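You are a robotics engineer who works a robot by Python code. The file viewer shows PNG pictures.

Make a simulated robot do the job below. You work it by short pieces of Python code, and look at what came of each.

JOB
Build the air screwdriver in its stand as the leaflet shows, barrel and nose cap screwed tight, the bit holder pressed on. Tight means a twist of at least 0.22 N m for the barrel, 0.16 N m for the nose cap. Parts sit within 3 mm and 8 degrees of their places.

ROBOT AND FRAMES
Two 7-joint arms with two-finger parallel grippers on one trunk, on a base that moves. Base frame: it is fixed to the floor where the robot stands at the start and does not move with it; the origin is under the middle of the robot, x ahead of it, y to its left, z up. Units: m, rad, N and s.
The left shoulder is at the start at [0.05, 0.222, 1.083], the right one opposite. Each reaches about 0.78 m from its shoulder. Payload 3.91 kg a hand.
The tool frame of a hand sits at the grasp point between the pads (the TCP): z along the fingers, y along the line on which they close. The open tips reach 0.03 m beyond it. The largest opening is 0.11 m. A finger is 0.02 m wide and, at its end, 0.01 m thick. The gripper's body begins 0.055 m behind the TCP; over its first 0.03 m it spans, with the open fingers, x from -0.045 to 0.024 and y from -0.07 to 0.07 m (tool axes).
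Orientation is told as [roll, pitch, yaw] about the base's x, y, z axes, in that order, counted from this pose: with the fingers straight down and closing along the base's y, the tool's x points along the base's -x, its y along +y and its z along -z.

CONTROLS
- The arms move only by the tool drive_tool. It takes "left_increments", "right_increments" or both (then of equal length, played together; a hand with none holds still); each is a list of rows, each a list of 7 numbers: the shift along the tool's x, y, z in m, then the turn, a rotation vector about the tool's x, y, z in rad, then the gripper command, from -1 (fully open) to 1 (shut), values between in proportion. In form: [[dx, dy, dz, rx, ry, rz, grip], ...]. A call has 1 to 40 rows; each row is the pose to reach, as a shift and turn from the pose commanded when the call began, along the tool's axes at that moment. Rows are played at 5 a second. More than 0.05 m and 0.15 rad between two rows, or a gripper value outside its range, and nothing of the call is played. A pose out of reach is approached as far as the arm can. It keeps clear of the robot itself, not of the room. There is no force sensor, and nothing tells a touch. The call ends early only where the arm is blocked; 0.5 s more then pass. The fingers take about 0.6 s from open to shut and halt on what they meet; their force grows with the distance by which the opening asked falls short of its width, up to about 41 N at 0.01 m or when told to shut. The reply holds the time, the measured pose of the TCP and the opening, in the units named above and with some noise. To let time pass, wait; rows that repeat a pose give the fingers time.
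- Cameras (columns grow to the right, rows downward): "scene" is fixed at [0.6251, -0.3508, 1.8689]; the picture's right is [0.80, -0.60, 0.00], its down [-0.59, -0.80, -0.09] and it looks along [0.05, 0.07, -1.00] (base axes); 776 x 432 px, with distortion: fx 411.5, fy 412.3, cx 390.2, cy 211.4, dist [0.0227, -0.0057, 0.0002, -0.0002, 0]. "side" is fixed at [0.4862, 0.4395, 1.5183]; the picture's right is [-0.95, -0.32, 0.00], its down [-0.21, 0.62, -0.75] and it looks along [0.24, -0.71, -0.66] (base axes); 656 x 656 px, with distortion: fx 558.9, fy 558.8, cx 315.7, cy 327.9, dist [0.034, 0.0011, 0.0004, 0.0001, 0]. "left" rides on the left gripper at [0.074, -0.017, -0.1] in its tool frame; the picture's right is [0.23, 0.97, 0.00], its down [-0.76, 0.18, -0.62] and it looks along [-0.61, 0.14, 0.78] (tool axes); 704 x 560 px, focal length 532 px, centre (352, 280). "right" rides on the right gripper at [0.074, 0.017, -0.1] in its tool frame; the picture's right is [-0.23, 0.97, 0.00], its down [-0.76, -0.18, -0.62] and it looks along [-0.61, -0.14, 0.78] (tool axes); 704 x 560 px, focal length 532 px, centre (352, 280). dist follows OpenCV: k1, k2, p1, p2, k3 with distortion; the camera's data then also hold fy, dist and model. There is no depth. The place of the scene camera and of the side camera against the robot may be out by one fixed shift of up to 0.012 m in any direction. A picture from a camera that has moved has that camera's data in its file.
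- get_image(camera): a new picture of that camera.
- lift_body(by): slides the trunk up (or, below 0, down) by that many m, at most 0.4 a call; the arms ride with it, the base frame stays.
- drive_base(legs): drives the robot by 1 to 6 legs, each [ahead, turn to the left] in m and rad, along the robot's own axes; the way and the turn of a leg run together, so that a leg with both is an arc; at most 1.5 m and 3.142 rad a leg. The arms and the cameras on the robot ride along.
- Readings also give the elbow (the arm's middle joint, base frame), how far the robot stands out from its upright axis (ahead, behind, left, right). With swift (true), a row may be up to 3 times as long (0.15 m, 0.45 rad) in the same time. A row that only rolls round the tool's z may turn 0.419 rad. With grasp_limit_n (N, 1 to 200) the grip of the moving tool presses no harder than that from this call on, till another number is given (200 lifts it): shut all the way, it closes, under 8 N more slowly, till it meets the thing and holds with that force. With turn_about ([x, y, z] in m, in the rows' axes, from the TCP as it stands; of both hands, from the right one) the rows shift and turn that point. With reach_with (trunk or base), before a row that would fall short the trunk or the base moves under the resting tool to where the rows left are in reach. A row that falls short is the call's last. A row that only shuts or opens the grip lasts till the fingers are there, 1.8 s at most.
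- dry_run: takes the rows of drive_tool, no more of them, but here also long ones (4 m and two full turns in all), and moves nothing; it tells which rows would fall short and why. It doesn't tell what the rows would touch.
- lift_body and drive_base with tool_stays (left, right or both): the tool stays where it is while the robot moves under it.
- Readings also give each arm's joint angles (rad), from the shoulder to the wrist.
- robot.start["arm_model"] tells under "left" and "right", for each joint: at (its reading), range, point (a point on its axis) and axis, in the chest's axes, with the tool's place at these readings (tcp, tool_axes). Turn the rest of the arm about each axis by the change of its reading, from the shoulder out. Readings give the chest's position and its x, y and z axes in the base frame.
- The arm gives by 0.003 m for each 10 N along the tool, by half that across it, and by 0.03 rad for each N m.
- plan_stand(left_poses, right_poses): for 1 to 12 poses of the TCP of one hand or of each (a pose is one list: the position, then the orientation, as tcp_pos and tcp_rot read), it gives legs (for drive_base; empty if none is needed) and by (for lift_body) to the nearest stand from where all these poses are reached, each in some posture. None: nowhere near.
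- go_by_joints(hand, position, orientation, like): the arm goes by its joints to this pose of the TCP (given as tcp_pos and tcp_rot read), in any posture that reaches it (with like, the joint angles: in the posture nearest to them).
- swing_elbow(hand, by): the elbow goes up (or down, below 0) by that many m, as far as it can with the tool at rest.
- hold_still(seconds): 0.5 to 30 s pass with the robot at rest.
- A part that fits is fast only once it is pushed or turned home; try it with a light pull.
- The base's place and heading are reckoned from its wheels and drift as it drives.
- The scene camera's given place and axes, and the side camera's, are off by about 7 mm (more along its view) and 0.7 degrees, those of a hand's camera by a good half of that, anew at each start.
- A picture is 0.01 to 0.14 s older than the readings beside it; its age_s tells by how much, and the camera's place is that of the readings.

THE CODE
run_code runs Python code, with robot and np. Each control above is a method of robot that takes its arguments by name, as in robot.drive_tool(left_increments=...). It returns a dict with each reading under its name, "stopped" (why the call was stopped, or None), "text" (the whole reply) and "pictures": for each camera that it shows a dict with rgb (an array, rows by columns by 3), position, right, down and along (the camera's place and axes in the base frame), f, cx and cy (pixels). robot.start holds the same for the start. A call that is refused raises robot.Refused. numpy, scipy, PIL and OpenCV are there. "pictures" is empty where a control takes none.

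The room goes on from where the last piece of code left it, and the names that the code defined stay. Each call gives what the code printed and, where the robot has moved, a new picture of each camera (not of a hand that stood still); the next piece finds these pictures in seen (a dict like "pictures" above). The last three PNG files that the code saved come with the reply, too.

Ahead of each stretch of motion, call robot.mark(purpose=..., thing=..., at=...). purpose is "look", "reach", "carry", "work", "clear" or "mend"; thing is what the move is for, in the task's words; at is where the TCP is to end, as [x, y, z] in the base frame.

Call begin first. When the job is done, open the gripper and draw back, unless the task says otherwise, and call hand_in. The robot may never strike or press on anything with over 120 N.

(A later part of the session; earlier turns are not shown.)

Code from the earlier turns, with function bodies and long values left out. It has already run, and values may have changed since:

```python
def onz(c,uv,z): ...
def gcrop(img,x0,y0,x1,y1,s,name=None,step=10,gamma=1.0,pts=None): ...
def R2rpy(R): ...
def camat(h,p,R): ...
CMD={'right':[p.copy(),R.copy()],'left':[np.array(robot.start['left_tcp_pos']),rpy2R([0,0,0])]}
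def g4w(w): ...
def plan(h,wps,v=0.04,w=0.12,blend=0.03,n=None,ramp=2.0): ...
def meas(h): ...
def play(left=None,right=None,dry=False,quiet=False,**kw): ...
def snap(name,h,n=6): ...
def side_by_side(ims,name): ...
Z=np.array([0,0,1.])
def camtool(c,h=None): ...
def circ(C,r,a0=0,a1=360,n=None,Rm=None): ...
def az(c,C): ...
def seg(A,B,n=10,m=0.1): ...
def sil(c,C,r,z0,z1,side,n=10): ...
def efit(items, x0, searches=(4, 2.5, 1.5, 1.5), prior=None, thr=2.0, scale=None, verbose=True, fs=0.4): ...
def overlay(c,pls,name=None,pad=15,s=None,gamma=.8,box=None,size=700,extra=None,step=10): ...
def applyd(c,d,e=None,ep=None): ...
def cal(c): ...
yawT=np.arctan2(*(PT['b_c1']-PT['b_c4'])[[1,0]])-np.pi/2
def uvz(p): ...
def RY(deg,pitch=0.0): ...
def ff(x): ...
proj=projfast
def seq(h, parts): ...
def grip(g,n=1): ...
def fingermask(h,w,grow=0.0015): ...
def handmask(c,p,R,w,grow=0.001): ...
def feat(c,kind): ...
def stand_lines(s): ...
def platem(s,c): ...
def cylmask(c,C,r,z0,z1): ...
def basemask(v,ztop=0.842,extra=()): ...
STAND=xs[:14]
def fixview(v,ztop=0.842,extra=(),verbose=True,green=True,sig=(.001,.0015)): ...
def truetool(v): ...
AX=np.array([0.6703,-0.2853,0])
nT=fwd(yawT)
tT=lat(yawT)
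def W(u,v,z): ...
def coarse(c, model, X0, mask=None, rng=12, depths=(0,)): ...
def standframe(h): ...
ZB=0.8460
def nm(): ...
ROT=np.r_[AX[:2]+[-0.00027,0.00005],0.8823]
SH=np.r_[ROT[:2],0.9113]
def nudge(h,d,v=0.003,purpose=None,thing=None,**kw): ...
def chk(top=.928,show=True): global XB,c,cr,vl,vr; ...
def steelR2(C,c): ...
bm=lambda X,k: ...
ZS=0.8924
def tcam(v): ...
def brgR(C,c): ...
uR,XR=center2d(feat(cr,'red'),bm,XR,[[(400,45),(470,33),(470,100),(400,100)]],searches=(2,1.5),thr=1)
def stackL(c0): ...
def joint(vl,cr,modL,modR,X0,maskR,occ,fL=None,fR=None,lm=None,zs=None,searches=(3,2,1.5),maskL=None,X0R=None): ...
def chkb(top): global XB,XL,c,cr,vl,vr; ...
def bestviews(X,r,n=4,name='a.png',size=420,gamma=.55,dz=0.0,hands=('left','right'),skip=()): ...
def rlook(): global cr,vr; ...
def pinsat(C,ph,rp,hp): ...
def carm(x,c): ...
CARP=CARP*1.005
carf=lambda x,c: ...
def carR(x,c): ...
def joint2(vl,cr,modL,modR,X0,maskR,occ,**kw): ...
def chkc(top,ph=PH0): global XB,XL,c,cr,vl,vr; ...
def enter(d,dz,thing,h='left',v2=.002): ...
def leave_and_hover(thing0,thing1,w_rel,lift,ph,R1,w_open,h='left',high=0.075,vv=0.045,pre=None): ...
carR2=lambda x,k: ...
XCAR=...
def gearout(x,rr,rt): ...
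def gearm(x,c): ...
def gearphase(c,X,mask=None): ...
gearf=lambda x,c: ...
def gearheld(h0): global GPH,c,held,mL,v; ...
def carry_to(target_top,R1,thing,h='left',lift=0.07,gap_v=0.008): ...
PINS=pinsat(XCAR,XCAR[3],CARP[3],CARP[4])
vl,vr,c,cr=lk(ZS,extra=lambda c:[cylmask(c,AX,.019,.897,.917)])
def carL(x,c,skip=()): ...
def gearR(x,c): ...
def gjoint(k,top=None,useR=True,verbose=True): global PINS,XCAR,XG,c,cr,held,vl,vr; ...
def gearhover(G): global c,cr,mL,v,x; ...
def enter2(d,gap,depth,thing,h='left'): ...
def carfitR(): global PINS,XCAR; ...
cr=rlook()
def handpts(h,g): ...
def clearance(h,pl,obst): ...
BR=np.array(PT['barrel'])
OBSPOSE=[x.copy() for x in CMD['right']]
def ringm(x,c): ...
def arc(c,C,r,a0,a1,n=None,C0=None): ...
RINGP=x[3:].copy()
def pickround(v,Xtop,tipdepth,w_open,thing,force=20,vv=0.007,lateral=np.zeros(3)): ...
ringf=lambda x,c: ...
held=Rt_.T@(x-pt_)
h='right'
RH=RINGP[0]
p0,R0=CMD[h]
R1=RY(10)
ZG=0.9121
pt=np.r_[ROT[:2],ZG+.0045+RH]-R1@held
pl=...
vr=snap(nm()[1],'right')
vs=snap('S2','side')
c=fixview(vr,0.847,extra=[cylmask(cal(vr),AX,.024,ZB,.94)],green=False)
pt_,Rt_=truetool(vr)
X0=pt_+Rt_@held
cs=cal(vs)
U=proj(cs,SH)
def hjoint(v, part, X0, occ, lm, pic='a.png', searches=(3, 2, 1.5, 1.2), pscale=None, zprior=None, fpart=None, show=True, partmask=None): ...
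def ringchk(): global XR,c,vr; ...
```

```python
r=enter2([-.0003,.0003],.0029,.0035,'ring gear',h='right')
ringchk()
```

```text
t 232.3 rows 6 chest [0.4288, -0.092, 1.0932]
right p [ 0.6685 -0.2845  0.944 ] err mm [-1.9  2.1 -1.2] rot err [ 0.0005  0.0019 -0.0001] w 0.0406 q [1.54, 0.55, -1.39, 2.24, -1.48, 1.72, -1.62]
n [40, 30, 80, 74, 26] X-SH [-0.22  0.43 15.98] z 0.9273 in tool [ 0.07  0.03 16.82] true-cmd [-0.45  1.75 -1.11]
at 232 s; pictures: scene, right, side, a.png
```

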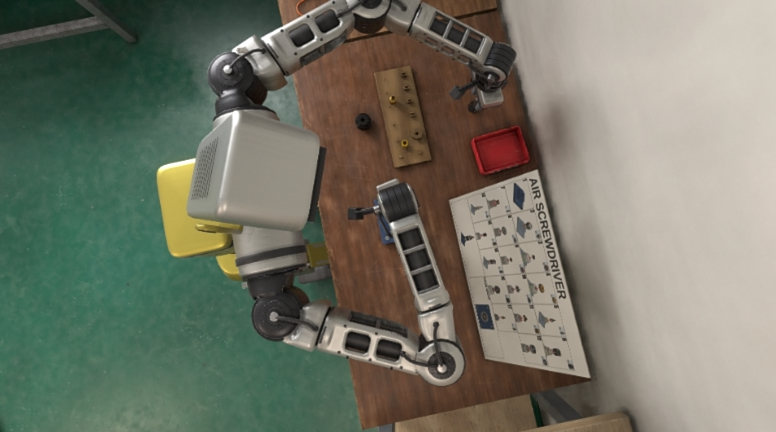

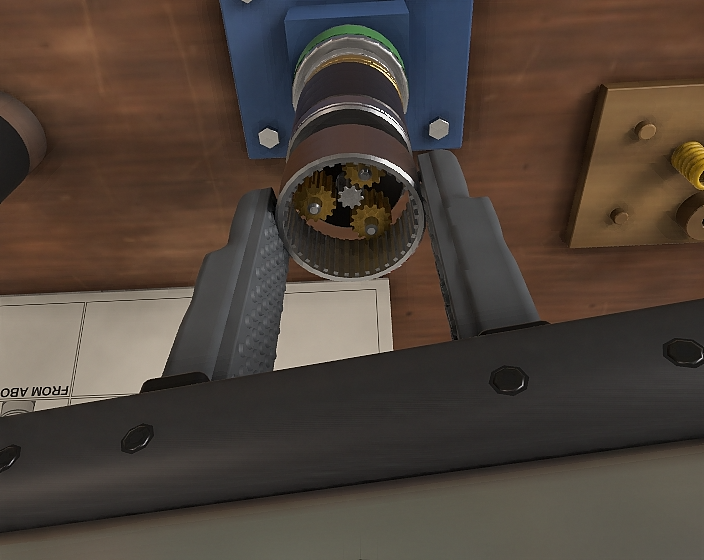

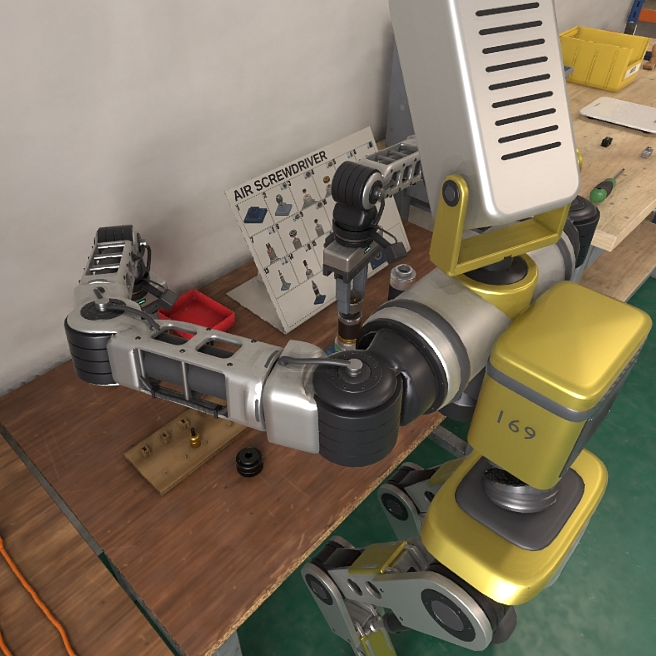

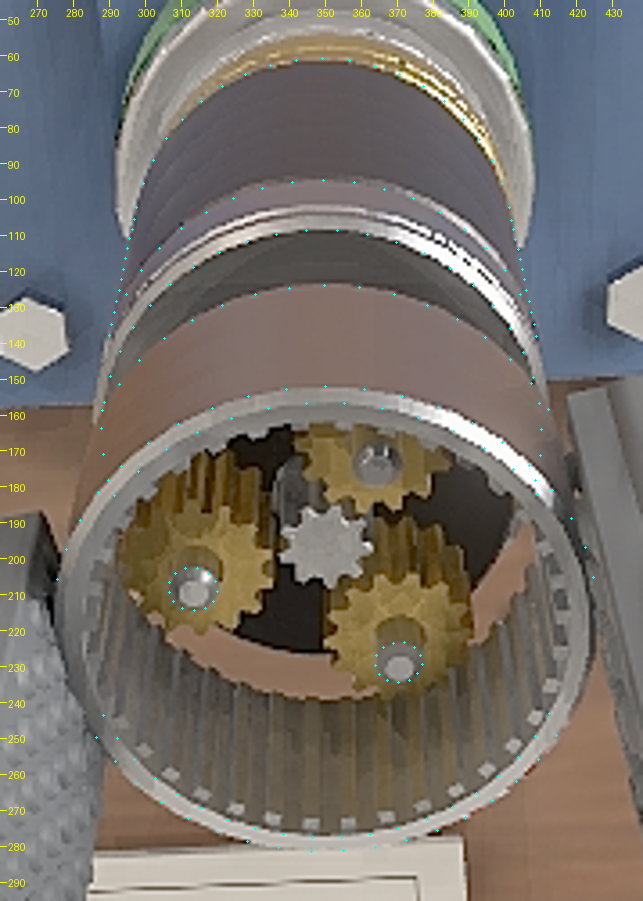

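```python
h='right'; p0=CMD[h][0].copy(); dd=np.array([.0002,-.00045,0]); pt=p0+dd-Z*.0156
robot.mark(purpose='carry',thing='ring gear',at=pt.tolist())
r=play(right=plan(h,[(p0+dd-Z*.003,),(pt,)],v=[.002,.0025],blend=.0005,ramp=1.5))
ringchk()
```

```text
t 234.4 rows 9 chest [0.4287, -0.092, 1.0932]
right p [ 0.6683 -0.2839  0.928 ] err mm [-2.3  3.2 -1.6] rot err [ 0.0005  0.0019 -0.0011] w 0.0406 q [1.51, 0.55, -1.42, 2.24, -1.53, 1.7, -1.62]
n [41, 28, 80, 57, 27] X-SH [ 0.18 -0.09  1.09] z 0.9124 in tool [ 0.05  0.02 16.82] true-cmd [-0.28  1.68 -0.39]
at 234 s; pictures: scene, right, side, a.png
```

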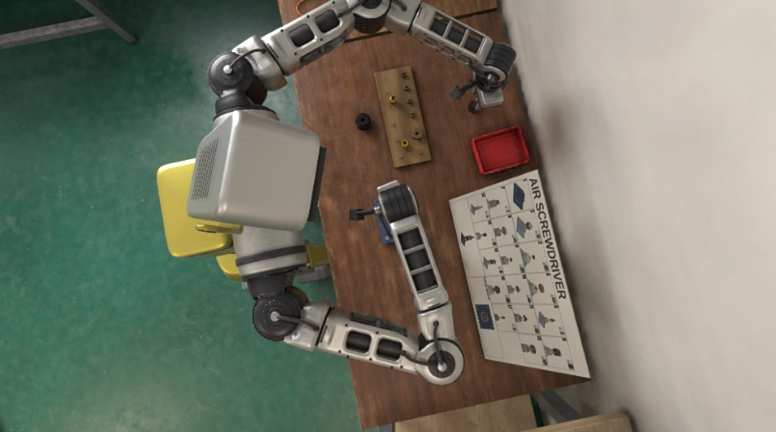

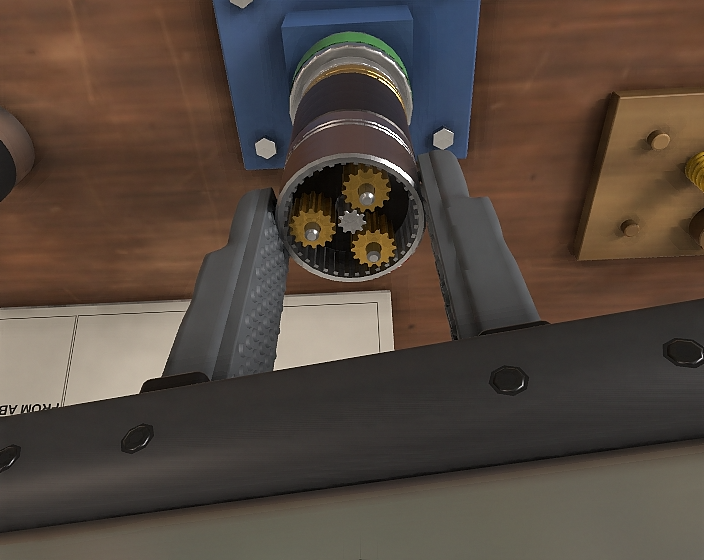

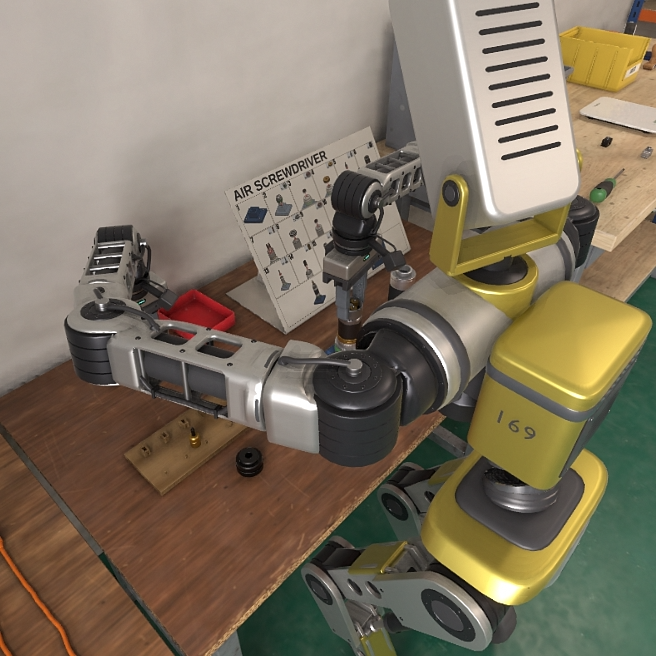

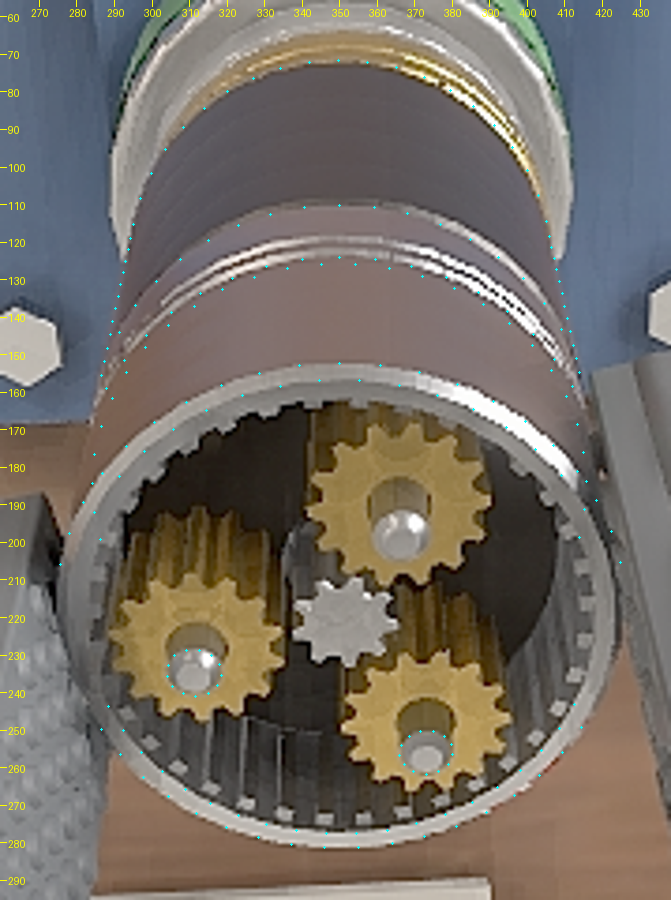

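```python
ZR=0.9124
pinm=lambda x,c:[circ(P,.002,n=14) for P in pinsat([x[0],x[1],.9023],x[2],CARP[3],CARP[4])]+[circ(P-Z*.0041,.0022,n=14) for P in pinsat([x[0],x[1],.9023],x[2],CARP[3],CARP[4])][:0]
x=efit([(c,pinm)],np.r_[XCAR[:2],XCAR[3]],searches=(2,1.5,1.2),thr=1,scale=[1e-3,1e-3,.05]); print((x[:2]-SH[:2])*1000,np.degrees(x[2]-yawT))
XCAR=np.r_[x[:2],.9023,x[2]]; PINS=pinsat(XCAR,XCAR[3],CARP[3],CARP[4])
overlay(c,pinm(x,c),'a.png',gamma=.6)
h='right'; p0,R0=CMD[h]; po=OBSPOSE[0]-nT*.025+Z*.012; Ro=OBSPOSE[1]; g=g4w(.08)
ko=cal(dict(camat('right',po,Ro),hand='right'))
for z in(.775,.85,.912,.97,1.0): print(z,proj(ko,np.r_[AX[:2],z]).round(0))
print([np.round(p.min(0)).tolist()+np.round(p.max(0)).tolist() for p in fingermask('right',.08)[:4]])
pl=seq(h,[grip(g4w(.056),2),dict(wps=[(p0+Z*.045,),(po,Ro,g)],v=[.02,.04],w=.11,blend=.02)])
print(len(pl),clearance(h,pl[3:],{'barrel':(BR,.026,.87),'stack':(AX,.021,.917)})); play(right=pl,dry=True)
```

```text
n [41] of [42] med 0.17 x [0.6699, -0.2852, 0.1512] sd mm [0.04, 0.04, 3.53]
[-0.14315142  0.08155635] 33.66541477332769
0.775 [271. 133.]
0.85 [344. 115.]
0.912 [421.  95.]
0.97 [515.  71.]
1.0 [574.  55.]
[[140.0, 190.0, 239.0, 328.0], [22.0, 237.0, 226.0, 500.0], [479.0, 121.0, 563.0, 267.0], [500.0, 156.0, 712.0, 432.0]]
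16 {'barrel': (np.float64(0.0709), 11), 'stack': (np.float64(-0.0174), 0), 'leaflet': (np.float64(0.1811), 13)}
16 rows; every row is in reach
at 234 s; pictures: scene, side, a.png
```

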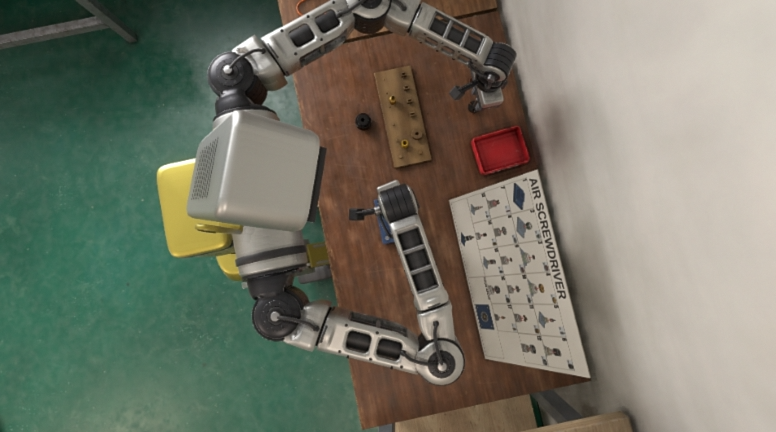

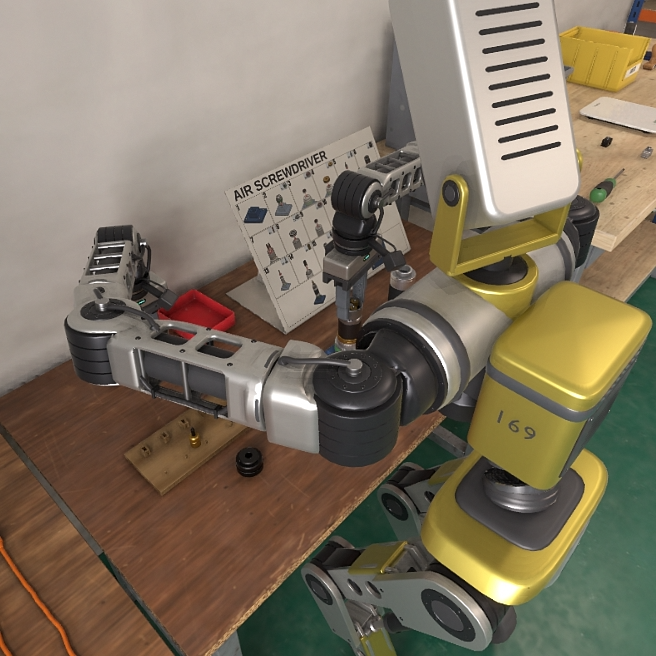

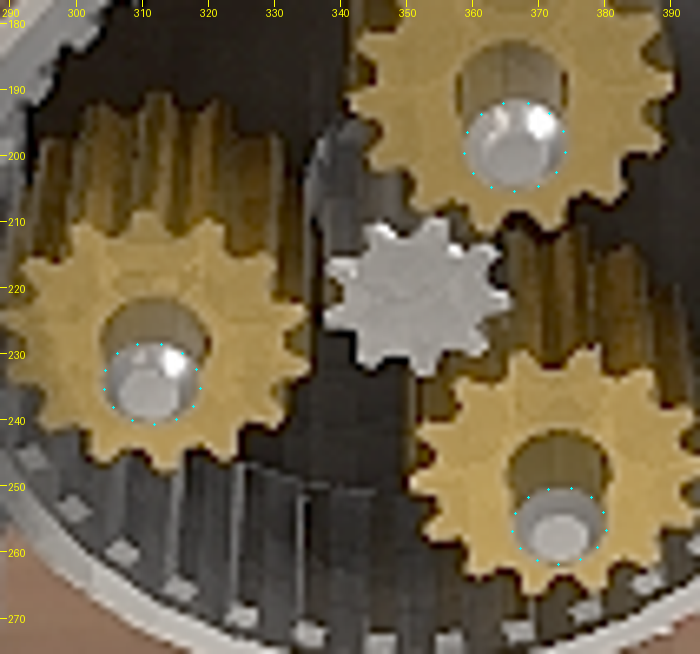

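```python
def clearance(h,pl,obst):
    out={}
    for i,(p,R,g) in enumerate(pl):
        P=p+handpts(h,g)@R.T
        for k,(C,r,zt) in obst.items():
            dr=np.linalg.norm(P[:,:2]-C[:2],axis=1)-r; dz=P[:,2]-zt
            d=np.where((dr>0)&(dz>0),np.hypot(dr,dz),np.maximum(dr,dz)).min()
            if d<out.get(k,(9,))[0]: out[k]=(round(float(d),4),i)
        u=P@nT-(W(0,0,0)@nT); vv=P@tT-(W(0,0,0)@tT); k=(vv<.05)&(vv>-.39)&(P[:,2]<1.03)
        if k.any():
            d=((.875+.58*(P[k,2]-.762))-u[k]).min()*.865
            if d<out.get('leaflet',(9,))[0]: out['leaflet']=(round(float(d),4),i)
    return out
cl=clearance(h,pl[1:],{'stack':(AX,.021,.917)}); print(cl,[clearance(h,[p],{'stack':(AX,.021,.917)})['stack'][0] for p in pl[1:8]])
assert cl['stack'][0]>0.005
robot.mark(purpose='clear',thing='ring gear',at=po.tolist())
r=play(right=pl)
def rlook(top=None):
    global vr,cr
    vr=snap(nm()[1],'right'); k=cal(vr)
    cr=fixview(vr,0.847,extra=[cylmask(k,AX,.027,.84,1.0)],green=False,verbose=False); return cr
cr=rlook()
RT=np.r_[ROT[:2],ZR]
overlay(cr,ringf(RT,cr)[:4]+stackL(cr)[2:]+[circ(P,.002,n=12) for P in PINS],'a.png',gamma=.6,size=1000)
```

```text
{'stack': (0.0054, 1), 'leaflet': (0.181, 0)} [0.0054, 0.0054, 0.0056, 0.0204, 0.0319, 0.0381, 0.0447]
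t 238.5 rows 16 chest [0.4298, -0.0919, 1.0963]
right p [ 0.5893 -0.4619  1.0002] err mm [-4.2  1.  -0.8] rot err [-0.0032 -0.0007  0.0015] w 0.0795 q [1.09, 1.56, -1.08, 1.97, -0.56, 1.46, -2.8]
at 239 s; pictures: scene, right, side, a.png
```

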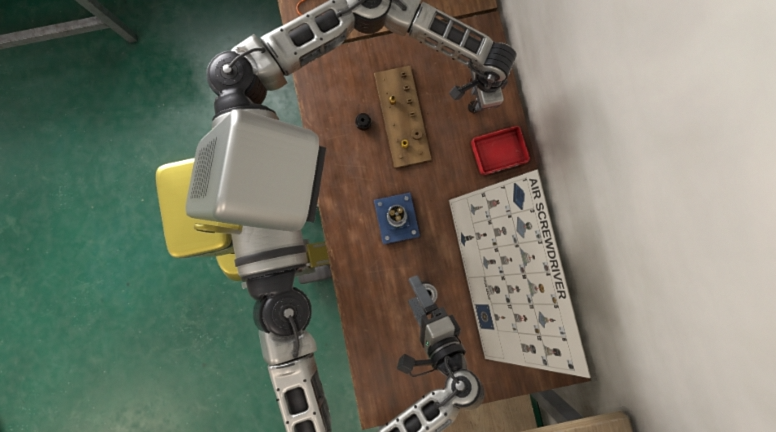

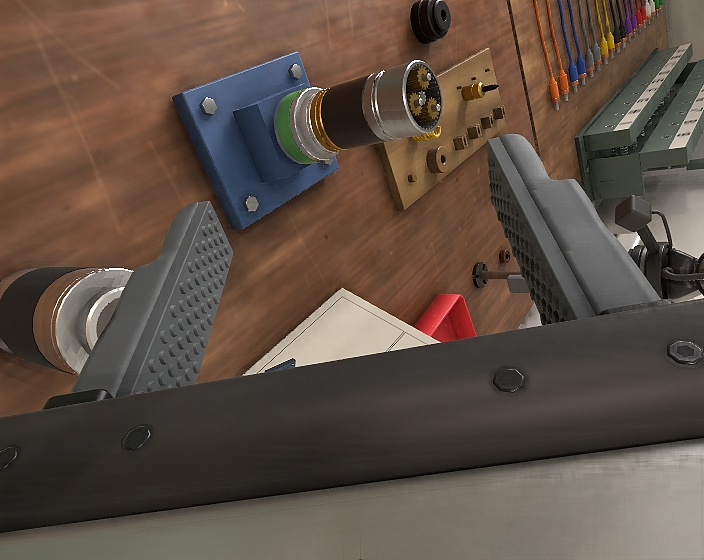

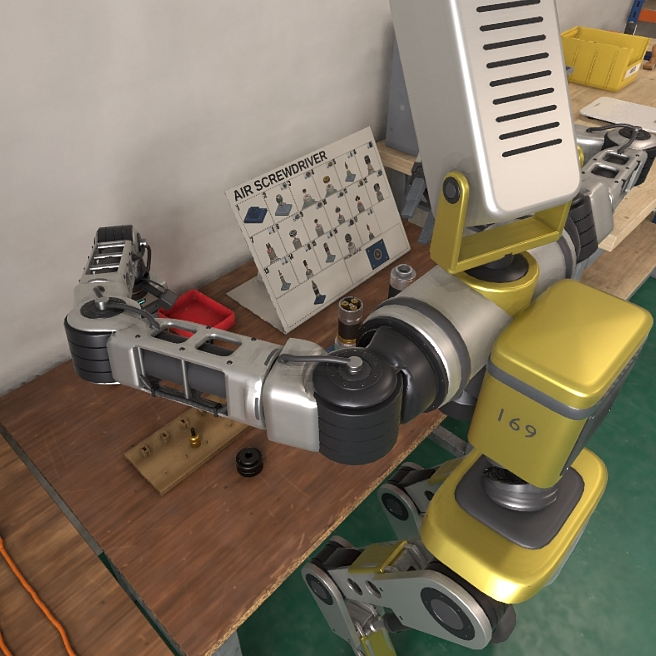

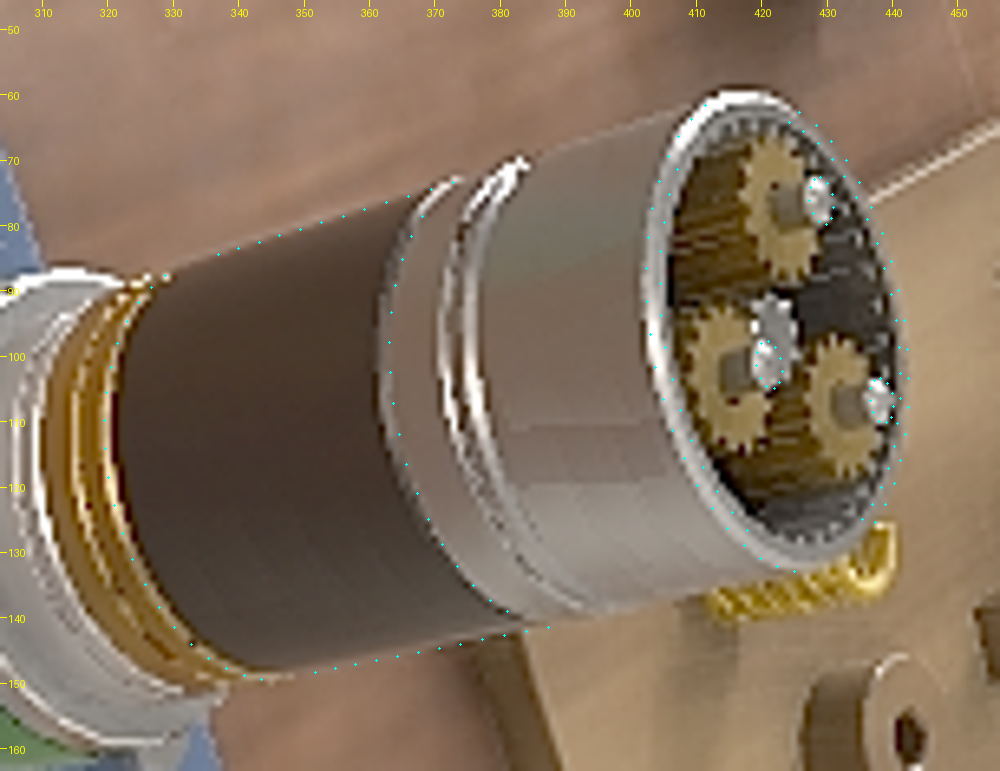

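```python
v=snap(nm()[0],'left'); c=cal(v); mL=fingermask('left',v['w'],.001)
def spinm(x,c,full=True):
    C=np.array(x[:3]); ph=x[3]; rd,t,sw,r0,rs,L=x[4:10]; out=[]; b=az(c,C)
    for k in range(3):
        a=ph+k*2*np.pi/3; e=np.array([np.cos(a),np.sin(a),0]); n=np.array([-e[1],e[0],0]); rel=(np.degrees(a)-b+180)%360-180
        out.append(circ(C,rd,np.degrees(a)+13,np.degrees(a)+107,n=16))
        out+=[seg(C+e*(r0+.0008)+s*n*sw,C+e*(rd-.001)+s*n*sw,6,0) for s in(-1,1)]+[seg(C+e*r0-n*sw*.7,C+e*r0+n*sw*.7,4,0)]
    out+=[sil(c,C,rs,C[2]+.004,C[2]+L-.003,s,14) for s in(1,-1)]+[circ(C+Z*L,rs-.001,n=20)]
    return out
Xi=onz(c,np.array([349,137.5]),.7647); Xt=onz(c,np.array([348.5,227.5]),.8188); print(uvz(Xi),uvz(Xt))
for u in [(308,110),(394,119),(334,121),(327,132.5),(367,122.5),(372,137)]:
    d=onz(c,np.array(u,float),.7647)-Xi; print(round(np.degrees(np.arctan2(d@tT,d@nT))),np.linalg.norm(d).round(4))
x0=np.r_[Xi,yawT+np.radians(11),.0168,.004,.0026,.0075,.005,.054]
sm=lambda c,X,L=.054,r=.0052:[cylmask(c,X,r-.0008,X[2]+.001,X[2]+L-.004)]
x=efit([(c,spinm,mL+sm(c,Xi))],x0,searches=(3,2,1.5,1.2),thr=1,prior=lambda x:[(x[2]-.7647)*1e4,(x[5]-.004)*1e5],scale=np.r_[[1e-3]*3,.05,[1e-3]*6])
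pt_,Rt_=truetool(v); print('az',np.degrees(x[3]-yawT),'tool',Rt_.T@(x[:3]-pt_)*1000,pt_[2],CMD['left'][0][2],meas('left')[0][2])
overlay(c,spinm(x,c)+[arc(c,x[:3]-Z*.004,x[4],-40,40)],'a.png',gamma=.55,size=1000)
```

```text
[0.9991 0.2804 0.7647] [1.0002 0.2807 0.8188]
-112 0.0165
127 0.0163
-126 0.0076
-90 0.0076
145 0.008
105 0.0078
n [119] of [144] med 0.24 x [1.0242, -0.1685, 0.7647, -0.3074, 0.017, 0.004, 0.0023, 0.0077, 0.005, 0.0558] sd mm [0.03, 0.02, 0.04, 2.7, 0.03, 0.0, 0.03, 0.08, 0.03, 0.12]
az 7.390677051652793 tool [-0.36254216  0.19469103 75.34496822] 0.8400447057959688 0.8420000000000001 0.8399
at 239 s; pictures: a.png
```

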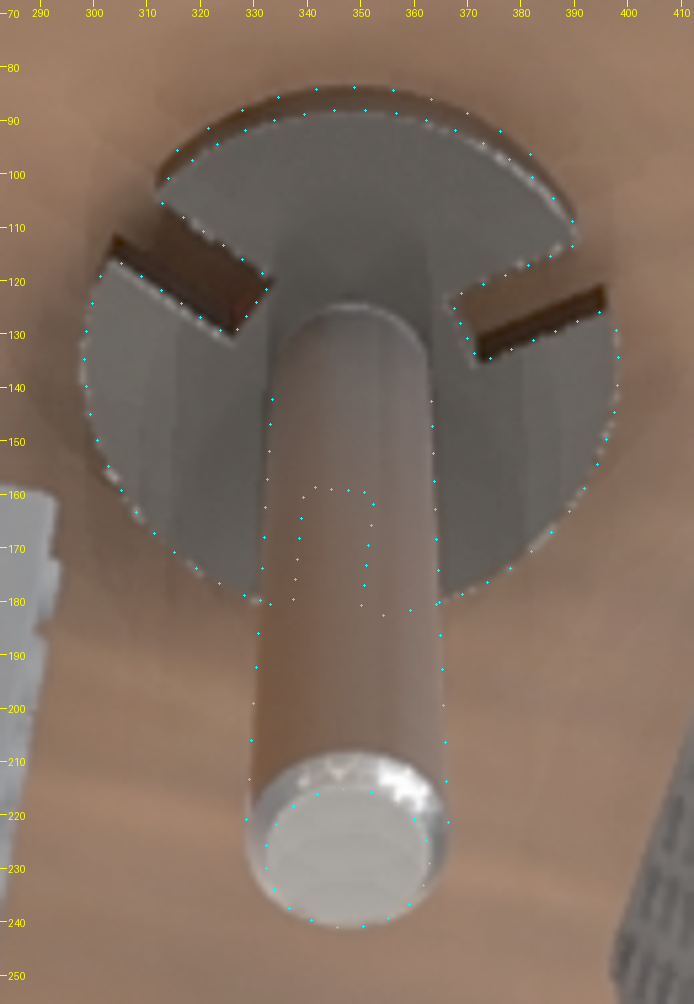

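```python
SPINP=x[4:].copy(); SL=SPINP[5]; XS=x[:4].copy()
r=pickround(v,x[:3]+Z*SL,0.028,0.018,'spindle',force=20,vv=.007)
v=snap(nm()[0],'left'); c=cal(v); mL=fingermask('left',v['w'],.001); pt_,Rt_=truetool(v)
spinf=lambda x,c: spinm(np.r_[x[:4],SPINP],c)
X0=pt_+Rt_@np.array([0,0,.002+SL]); X0=coarse(c,lambda X,k:spinf(np.r_[X,XS[3]],k),X0,mL+sm(c,X0),rng=6)
x=efit([(c,spinf,mL+sm(c,X0))],np.r_[X0,XS[3]],searches=(2,1.5,1.2),thr=1,scale=[1e-3]*3+[.05])
held=Rt_.T@(x[:3]-pt_); SPH=x[3]-R2rpy(Rt_)[2]; print('held',held*1000,'az',np.degrees(x[3]-yawT))
overlay(c,spinf(x,c),'a.png',gamma=.55,size=1000)
```

```text
shift [  0.4  -0.2 -17.5]
t 240.4 rows 7 chest [0.4298, -0.0919, 1.0963]
left p [ 1.0227 -0.1695  0.8239] err mm [-1.5 -1.   1.4] rot err [-0.0013 -0.0005  0.0024] w 0.0088 q [1.5, 0.42, -1.74, 1.04, -1.52, 1.36, -2.52]
n [66] of [144] med 0.21 x [1.0241, -0.1691, 0.7642, -0.3126] sd mm [0.11, 0.05, 0.22, 3.38]
held [-5.05871194e-01  5.29320519e-02  5.90282428e+01] az 7.093584768672066
at 240 s; pictures: scene, left, side, a.png
```

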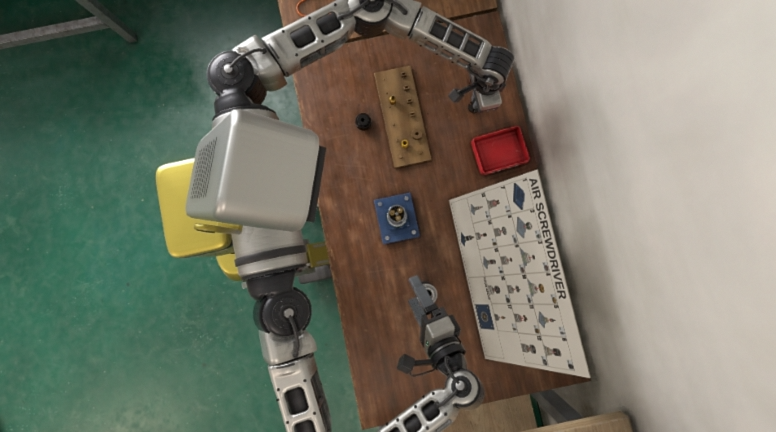

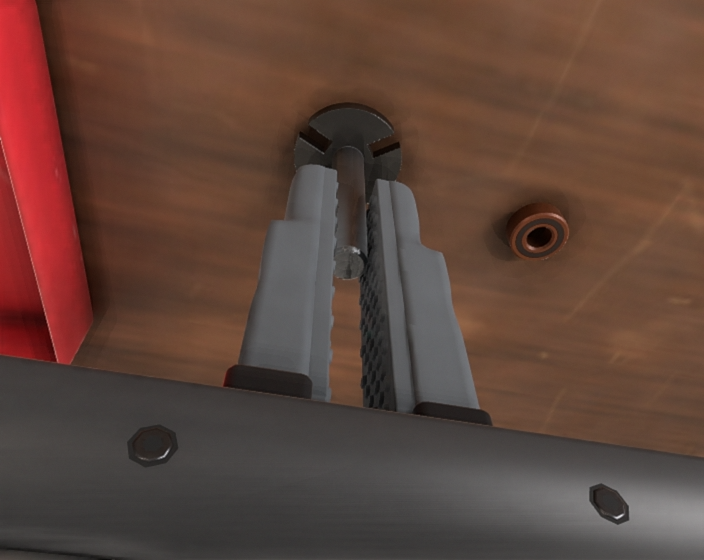

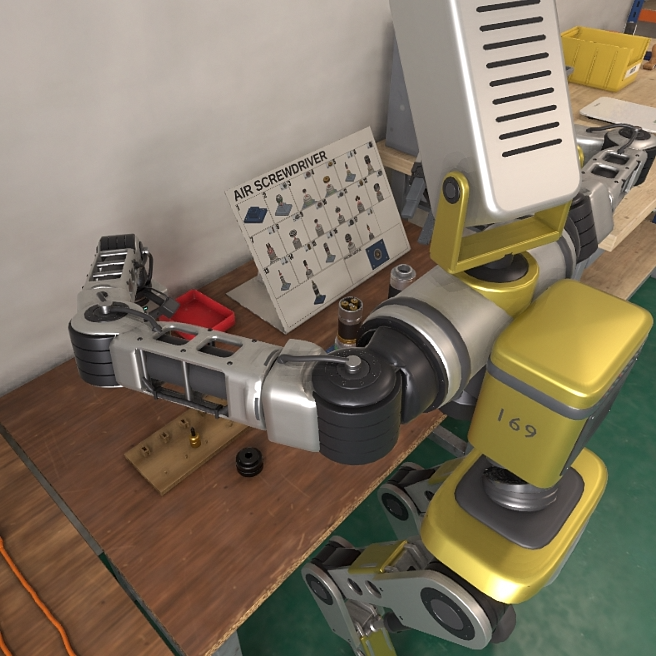

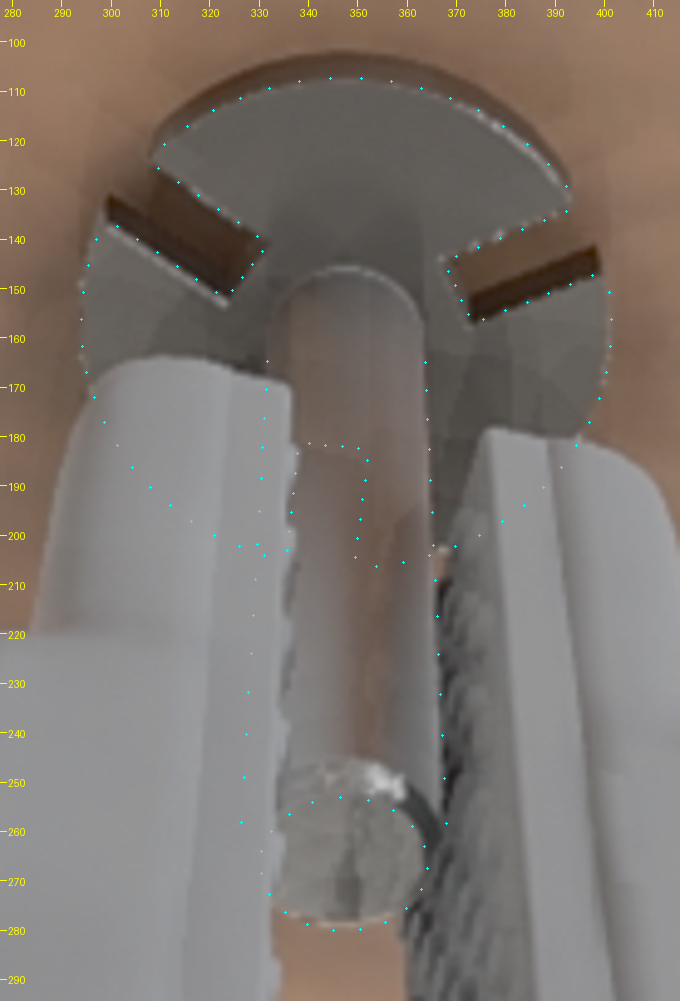

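```python
R1=RY(np.degrees(XCAR[3]-SPH-yawT)); print(np.degrees(R2rpy(R1)[2]-yawT))
r=carry_to(np.r_[XCAR[:2],0.9245],R1,'spindle')
def stackTop(c):
    return [arc(c,RT-Z*.0008,.021,-80,80),arc(c,np.r_[AX[:2],ZB],.021,-75,75)]+[sil(c,AX,.021,ZB+.004,ROT[2]-.002,s,12) for s in(1,-1)]+[sil(c,ROT,.0209,ZS+.003,ZR-.002,s,8) for s in(1,-1)]
def camfix(v,lm,occ,searches=(3,2,1.5,1.2)):
    h=v['hand']; fixview(v,0.847,extra=[cylmask(cal(v),AX,.027,.84,.93)]+occ(cal(v)),green=False,verbose=False)
    e0=v.pop('e'); c0=cal(v); c0['pos0']=c0['position']; v['e']=e0; c1=cal(v); oc=occ(c1)
    m=basemask(v,0.847,[cylmask(c1,AX,.027,.84,.93)]+oc); fm=fingermask(h,v['w'],.001); mk=lambda q:(lambda x: applyd(q,np.zeros(6),x[:6])); L=lm(c1)
    it=[(mk(feat(c0,'blue')),lambda x,c:platem(STAND,c),m),(mk(c0),lambda x,c:stand_lines(STAND)[1],m),(mk(c0),lambda x,c:L,fm+oc)]
    v['e']=efit(it,e0,prior=lambda x:x/([.001]*3+[.0015]*3)*0.8,searches=searches,thr=1.0,verbose=False)
    c=cal(v); c['pos0']=c['position']; return c,L
def spinR(x,c):
    C=np.array(x[:3]); ph=x[3]; rd,t,sw,r0,rs,L=SPINP; out=[]; b=az(c,C)
    for k in range(3):
        a=np.degrees(ph)+k*120; A=np.linspace(a+13,a+107,20); rel=(A-b+180)%360-180
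        if (np.abs(rel)<80).sum()>2: AA=A[np.abs(rel)<80]; out.append(circ(C-Z*t,rd,AA[0],AA[-1],n=12))
        out.append(circ(C,rd,a+13,a+107,n=16))
    return out
def spinchk():
    global vl,vr,c,cr,XSP
    nl,nr=nm(); vl=snap(nl,'left'); vr=snap(nr,'right'); p,R=camtool(vl); X=p+R@held
    occ=lambda k:[cylmask(k,X,.018,X[2]-.005,X[2]+.001),cylmask(k,X,.006,X[2],X[2]+SL)]
    c,L=camfix(vl,stackTop,occ); pt_,Rt_=truetool(vl); X=pt_+Rt_@held
    cr,LR=camfix(vr,stackTop,lambda k:occ(k)+handmask(k,pt_,Rt_,vl['w']))
    mL=fingermask('left',vl['w'],.001)+sm(c,X); mR=handmask(cr,pt_,Rt_,vl['w'])+[cylmask(cr,X,.0056,X[2],X[2]+SL)]
    x0=np.r_[X,SPH+R2rpy(Rt_)[2]]; sc=[1e-3]*3+[.05]
    xl=efit([(c,spinf,mL)],x0,searches=(2,1.5,1.2),thr=1,scale=sc,verbose=False)
    XSP=efit([(c,spinf,mL),(cr,spinR,mR),(cr,lambda x,k:[sil(k,x,.005,x[2]+.004,x[2]+.022,s,12) for s in(1,-1)],handmask(cr,pt_,Rt_,vl['w']))],xl,searches=(2,1.5,1.2),thr=1,scale=sc)
    for nme,q in(('L',xl),('both',XSP)): print(nme,((q[:2]-XCAR[:2])*1000).round(2),'z',q[2].round(4),'az',np.degrees(q[3]-yawT).round(1),'in tool',(Rt_.T@(q[:3]-pt_)*1000).round(2))
    print('true-cmd',((pt_-vl['cmd'][0])*1000).round(2))
    pn=[circ(P,.002,n=12) for P in PINS]
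    side_by_side([overlay(c,spinf(XSP,c)[:12]+L[:1]+pn,gamma=.55,size=750),overlay(cr,spinR(XSP,cr)+LR[:1]+LR[4:]+pn,gamma=.55,size=750)],'a.png')
spinchk()
```

```text
26.736060805413086
t 243.9 rows 16 chest [0.4294, -0.0924, 1.0962]
left p [ 0.6686 -0.2845  0.9833] err mm [-0.8  0.7 -0.2] rot err [-0.001   0.001  -0.0022] w 0.0088 q [1.87, 0.03, -1.57, 1.81, -1.28, 1.51, -0.91]
n [67, 56, 23] of [144, 72, 24] med 0.35 x [0.6709, -0.2842, 0.9223, 0.1486] sd mm [0.05, 0.04, 0.09, 4.07]
L [1.34 0.95] z 0.9221 az 33.9 in tool [-1.48  0.24 60.61]
both [1.05 0.96] z 0.9223 az 33.5 in tool [-1.18  0.26 60.41]
true-cmd [ 0.56  0.85 -0.83]
at 244 s; pictures: scene, left, side, a.png
```

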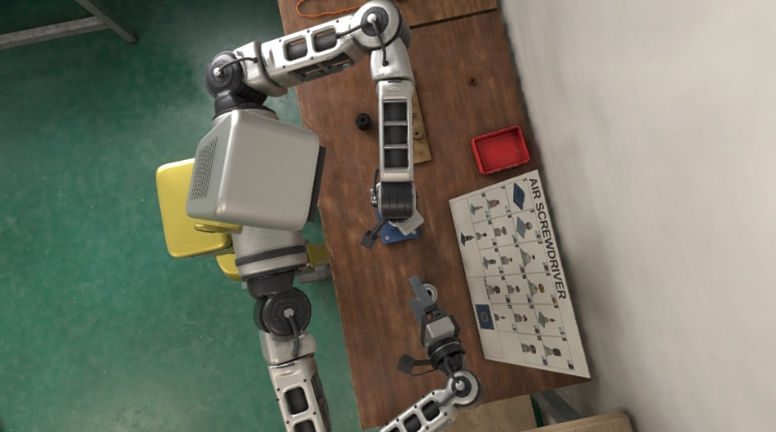

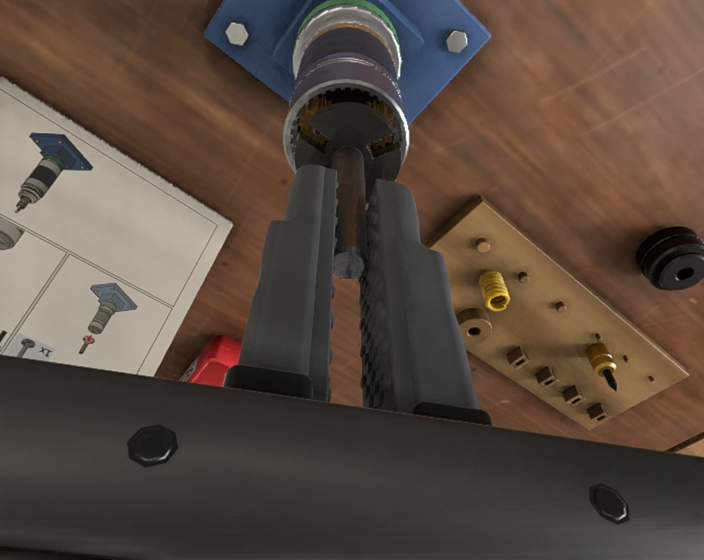

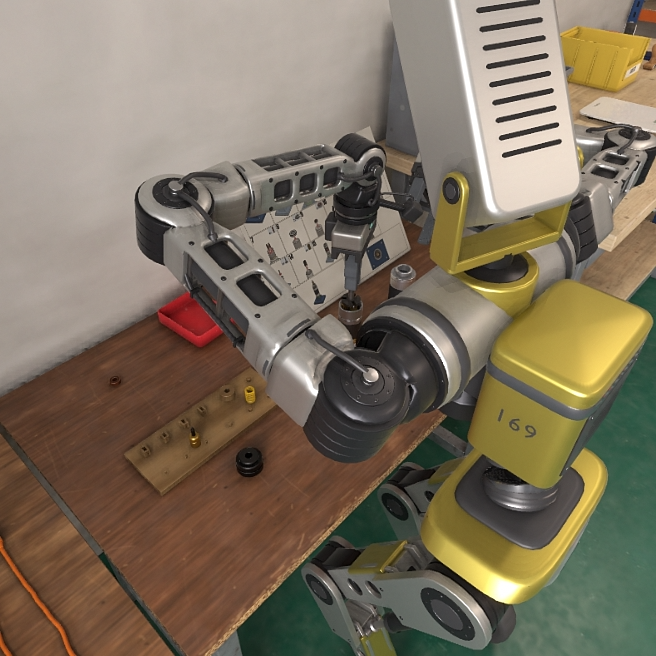

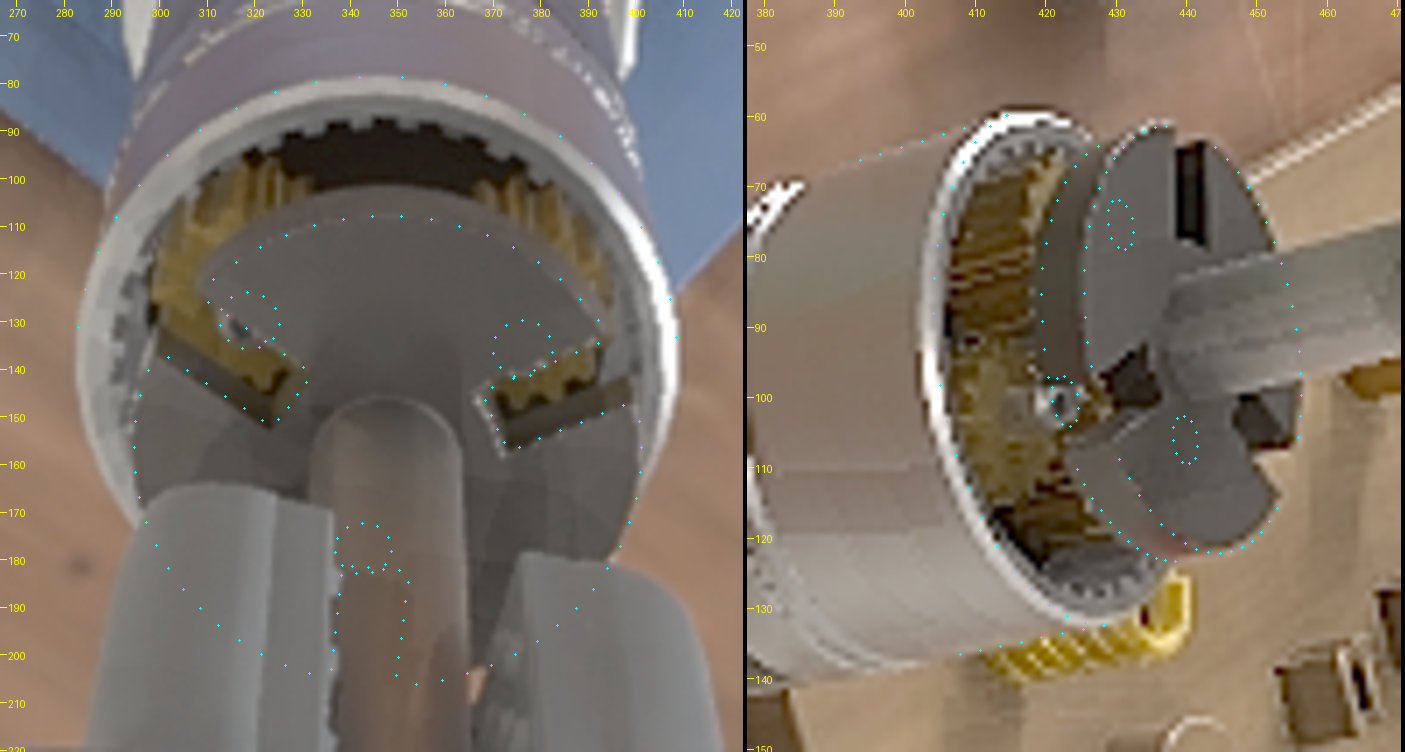

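```python
held=np.array([-.001,.0002,.0602])
p0=CMD['left'][0].copy(); dd=np.array([-.00085,-.0007,0]); pt=p0+dd-Z*.0042
robot.mark(purpose='carry',thing='spindle',at=pt.tolist())
r=play(left=plan('left',[(p0+dd,),(pt,)],v=[.0008,.0013],blend=.0002,ramp=1))
spinchk()
```

```text
t 245.3 rows 6 chest [0.4294, -0.0923, 1.0962]
left p [ 0.6668 -0.2863  0.9804] err mm [-1.7 -0.4  1.1] rot err [ 0.001   0.001  -0.0022] w 0.0088 q [1.87, 0.02, -1.58, 1.8, -1.28, 1.5, -0.91]
n [61, 63, 23] of [144, 72, 24] med 0.34 x [0.6698, -0.2859, 0.9186, 0.1308] sd mm [0.05, 0.04, 0.1, 5.64]
L [-0.15 -0.77] z 0.9192 az 33.3 in tool [-0.93  0.13 59.92]
both [-0.05 -0.69] z 0.9186 az 32.5 in tool [-1.03  0.2  60.54]
true-cmd [ 0.44 -0.02 -0.17]
at 245 s; pictures: scene, left, side, a.png
```

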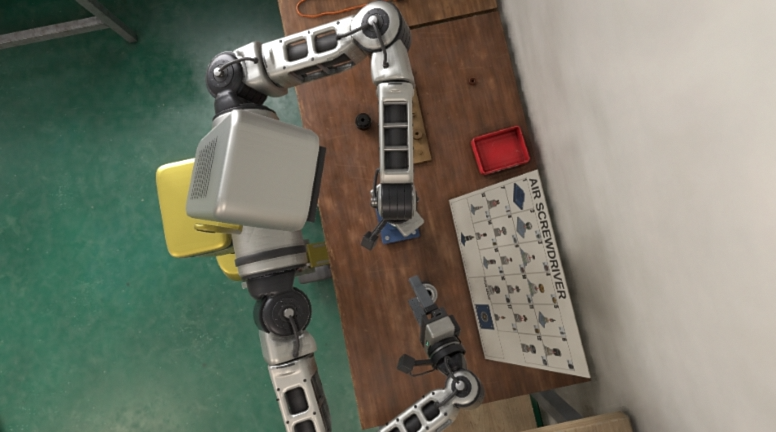

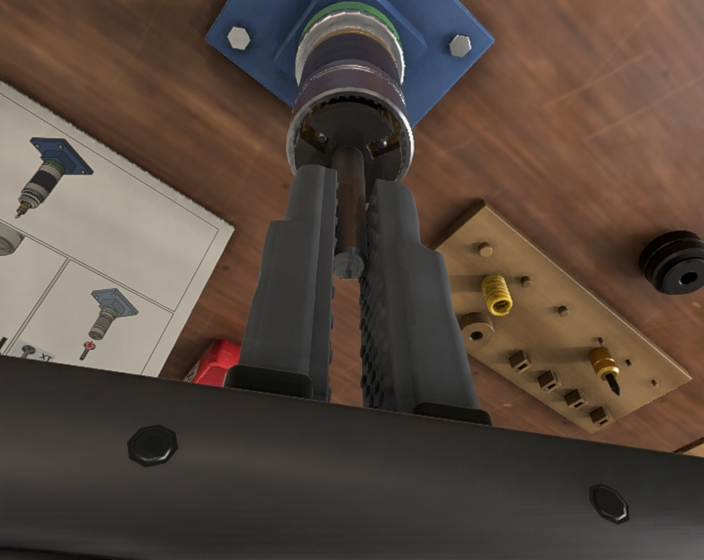

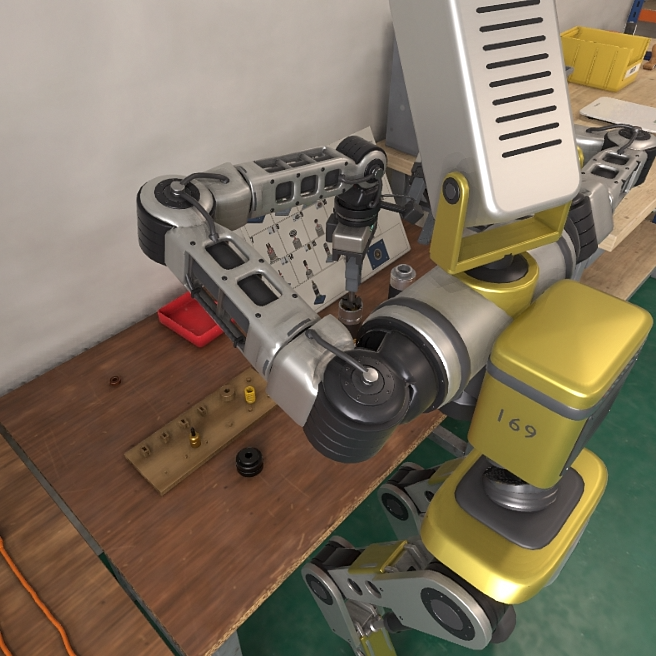

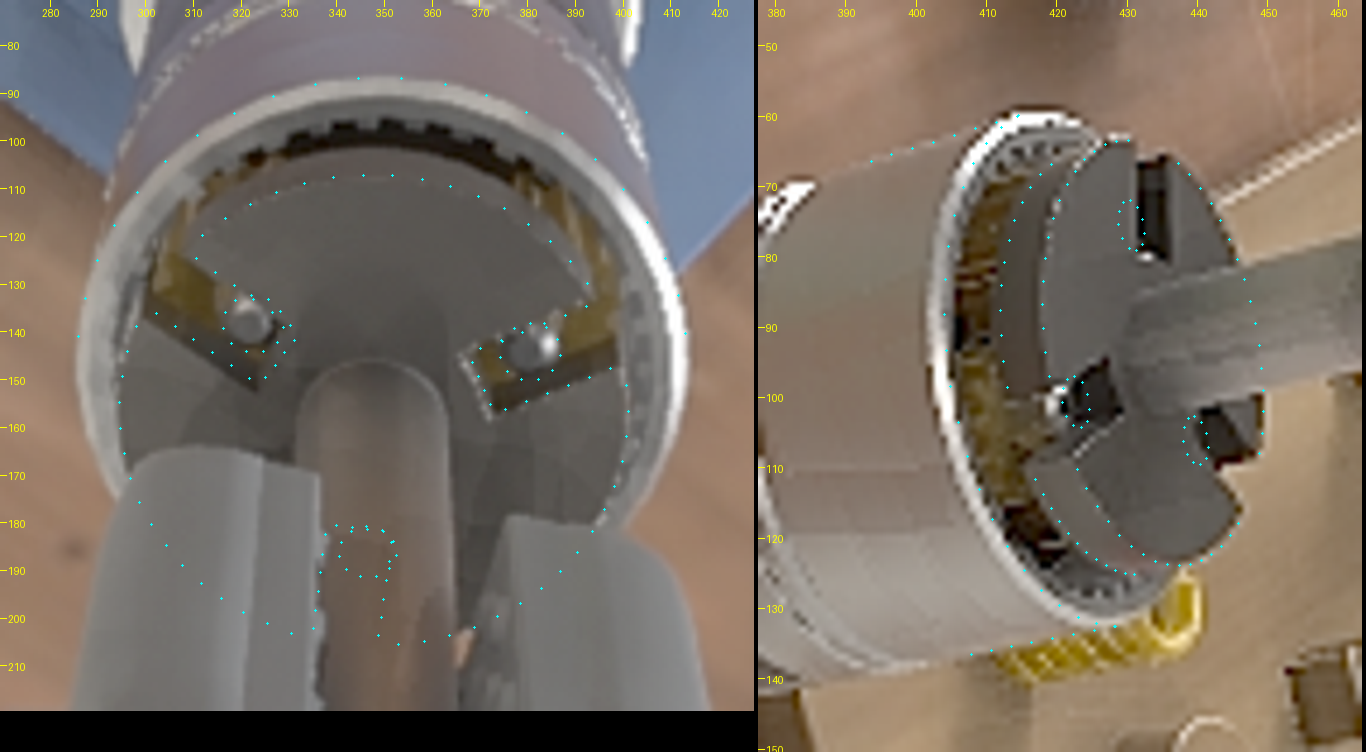

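```python
p0=CMD['left'][0].copy(); dd=np.array([0,.00055,0]); pt=p0+dd-Z*.0024
robot.mark(purpose='carry',thing='spindle',at=pt.tolist())
r=play(left=plan('left',[(p0+dd-Z*.0004,),(pt,)],v=[.0007,.0012],blend=.0002,ramp=1))
spinchk()
```

```text
t 246.5 rows 4 chest [0.4294, -0.0924, 1.0962]
left p [ 0.6658 -0.2851  0.9783] err mm [-2.7  0.3  1.4] rot err [ 0.001  -0.001  -0.0022] w 0.0088 q [1.86, 0.02, -1.58, 1.81, -1.29, 1.5, -0.91]
n [65, 63, 23] of [144, 72, 24] med 0.44 x [0.6695, -0.2852, 0.9162, 0.1469] sd mm [0.06, 0.05, 0.11, 5.34]
L [-0.26 -0.07] z 0.9164 az 33.8 in tool [-1.2   0.2  60.29]
both [-0.38 -0.06] z 0.9162 az 33.4 in tool [-1.08  0.21 60.45]
true-cmd [ 0.06  0.03 -0.23]
at 247 s; pictures: scene, side, a.png
```

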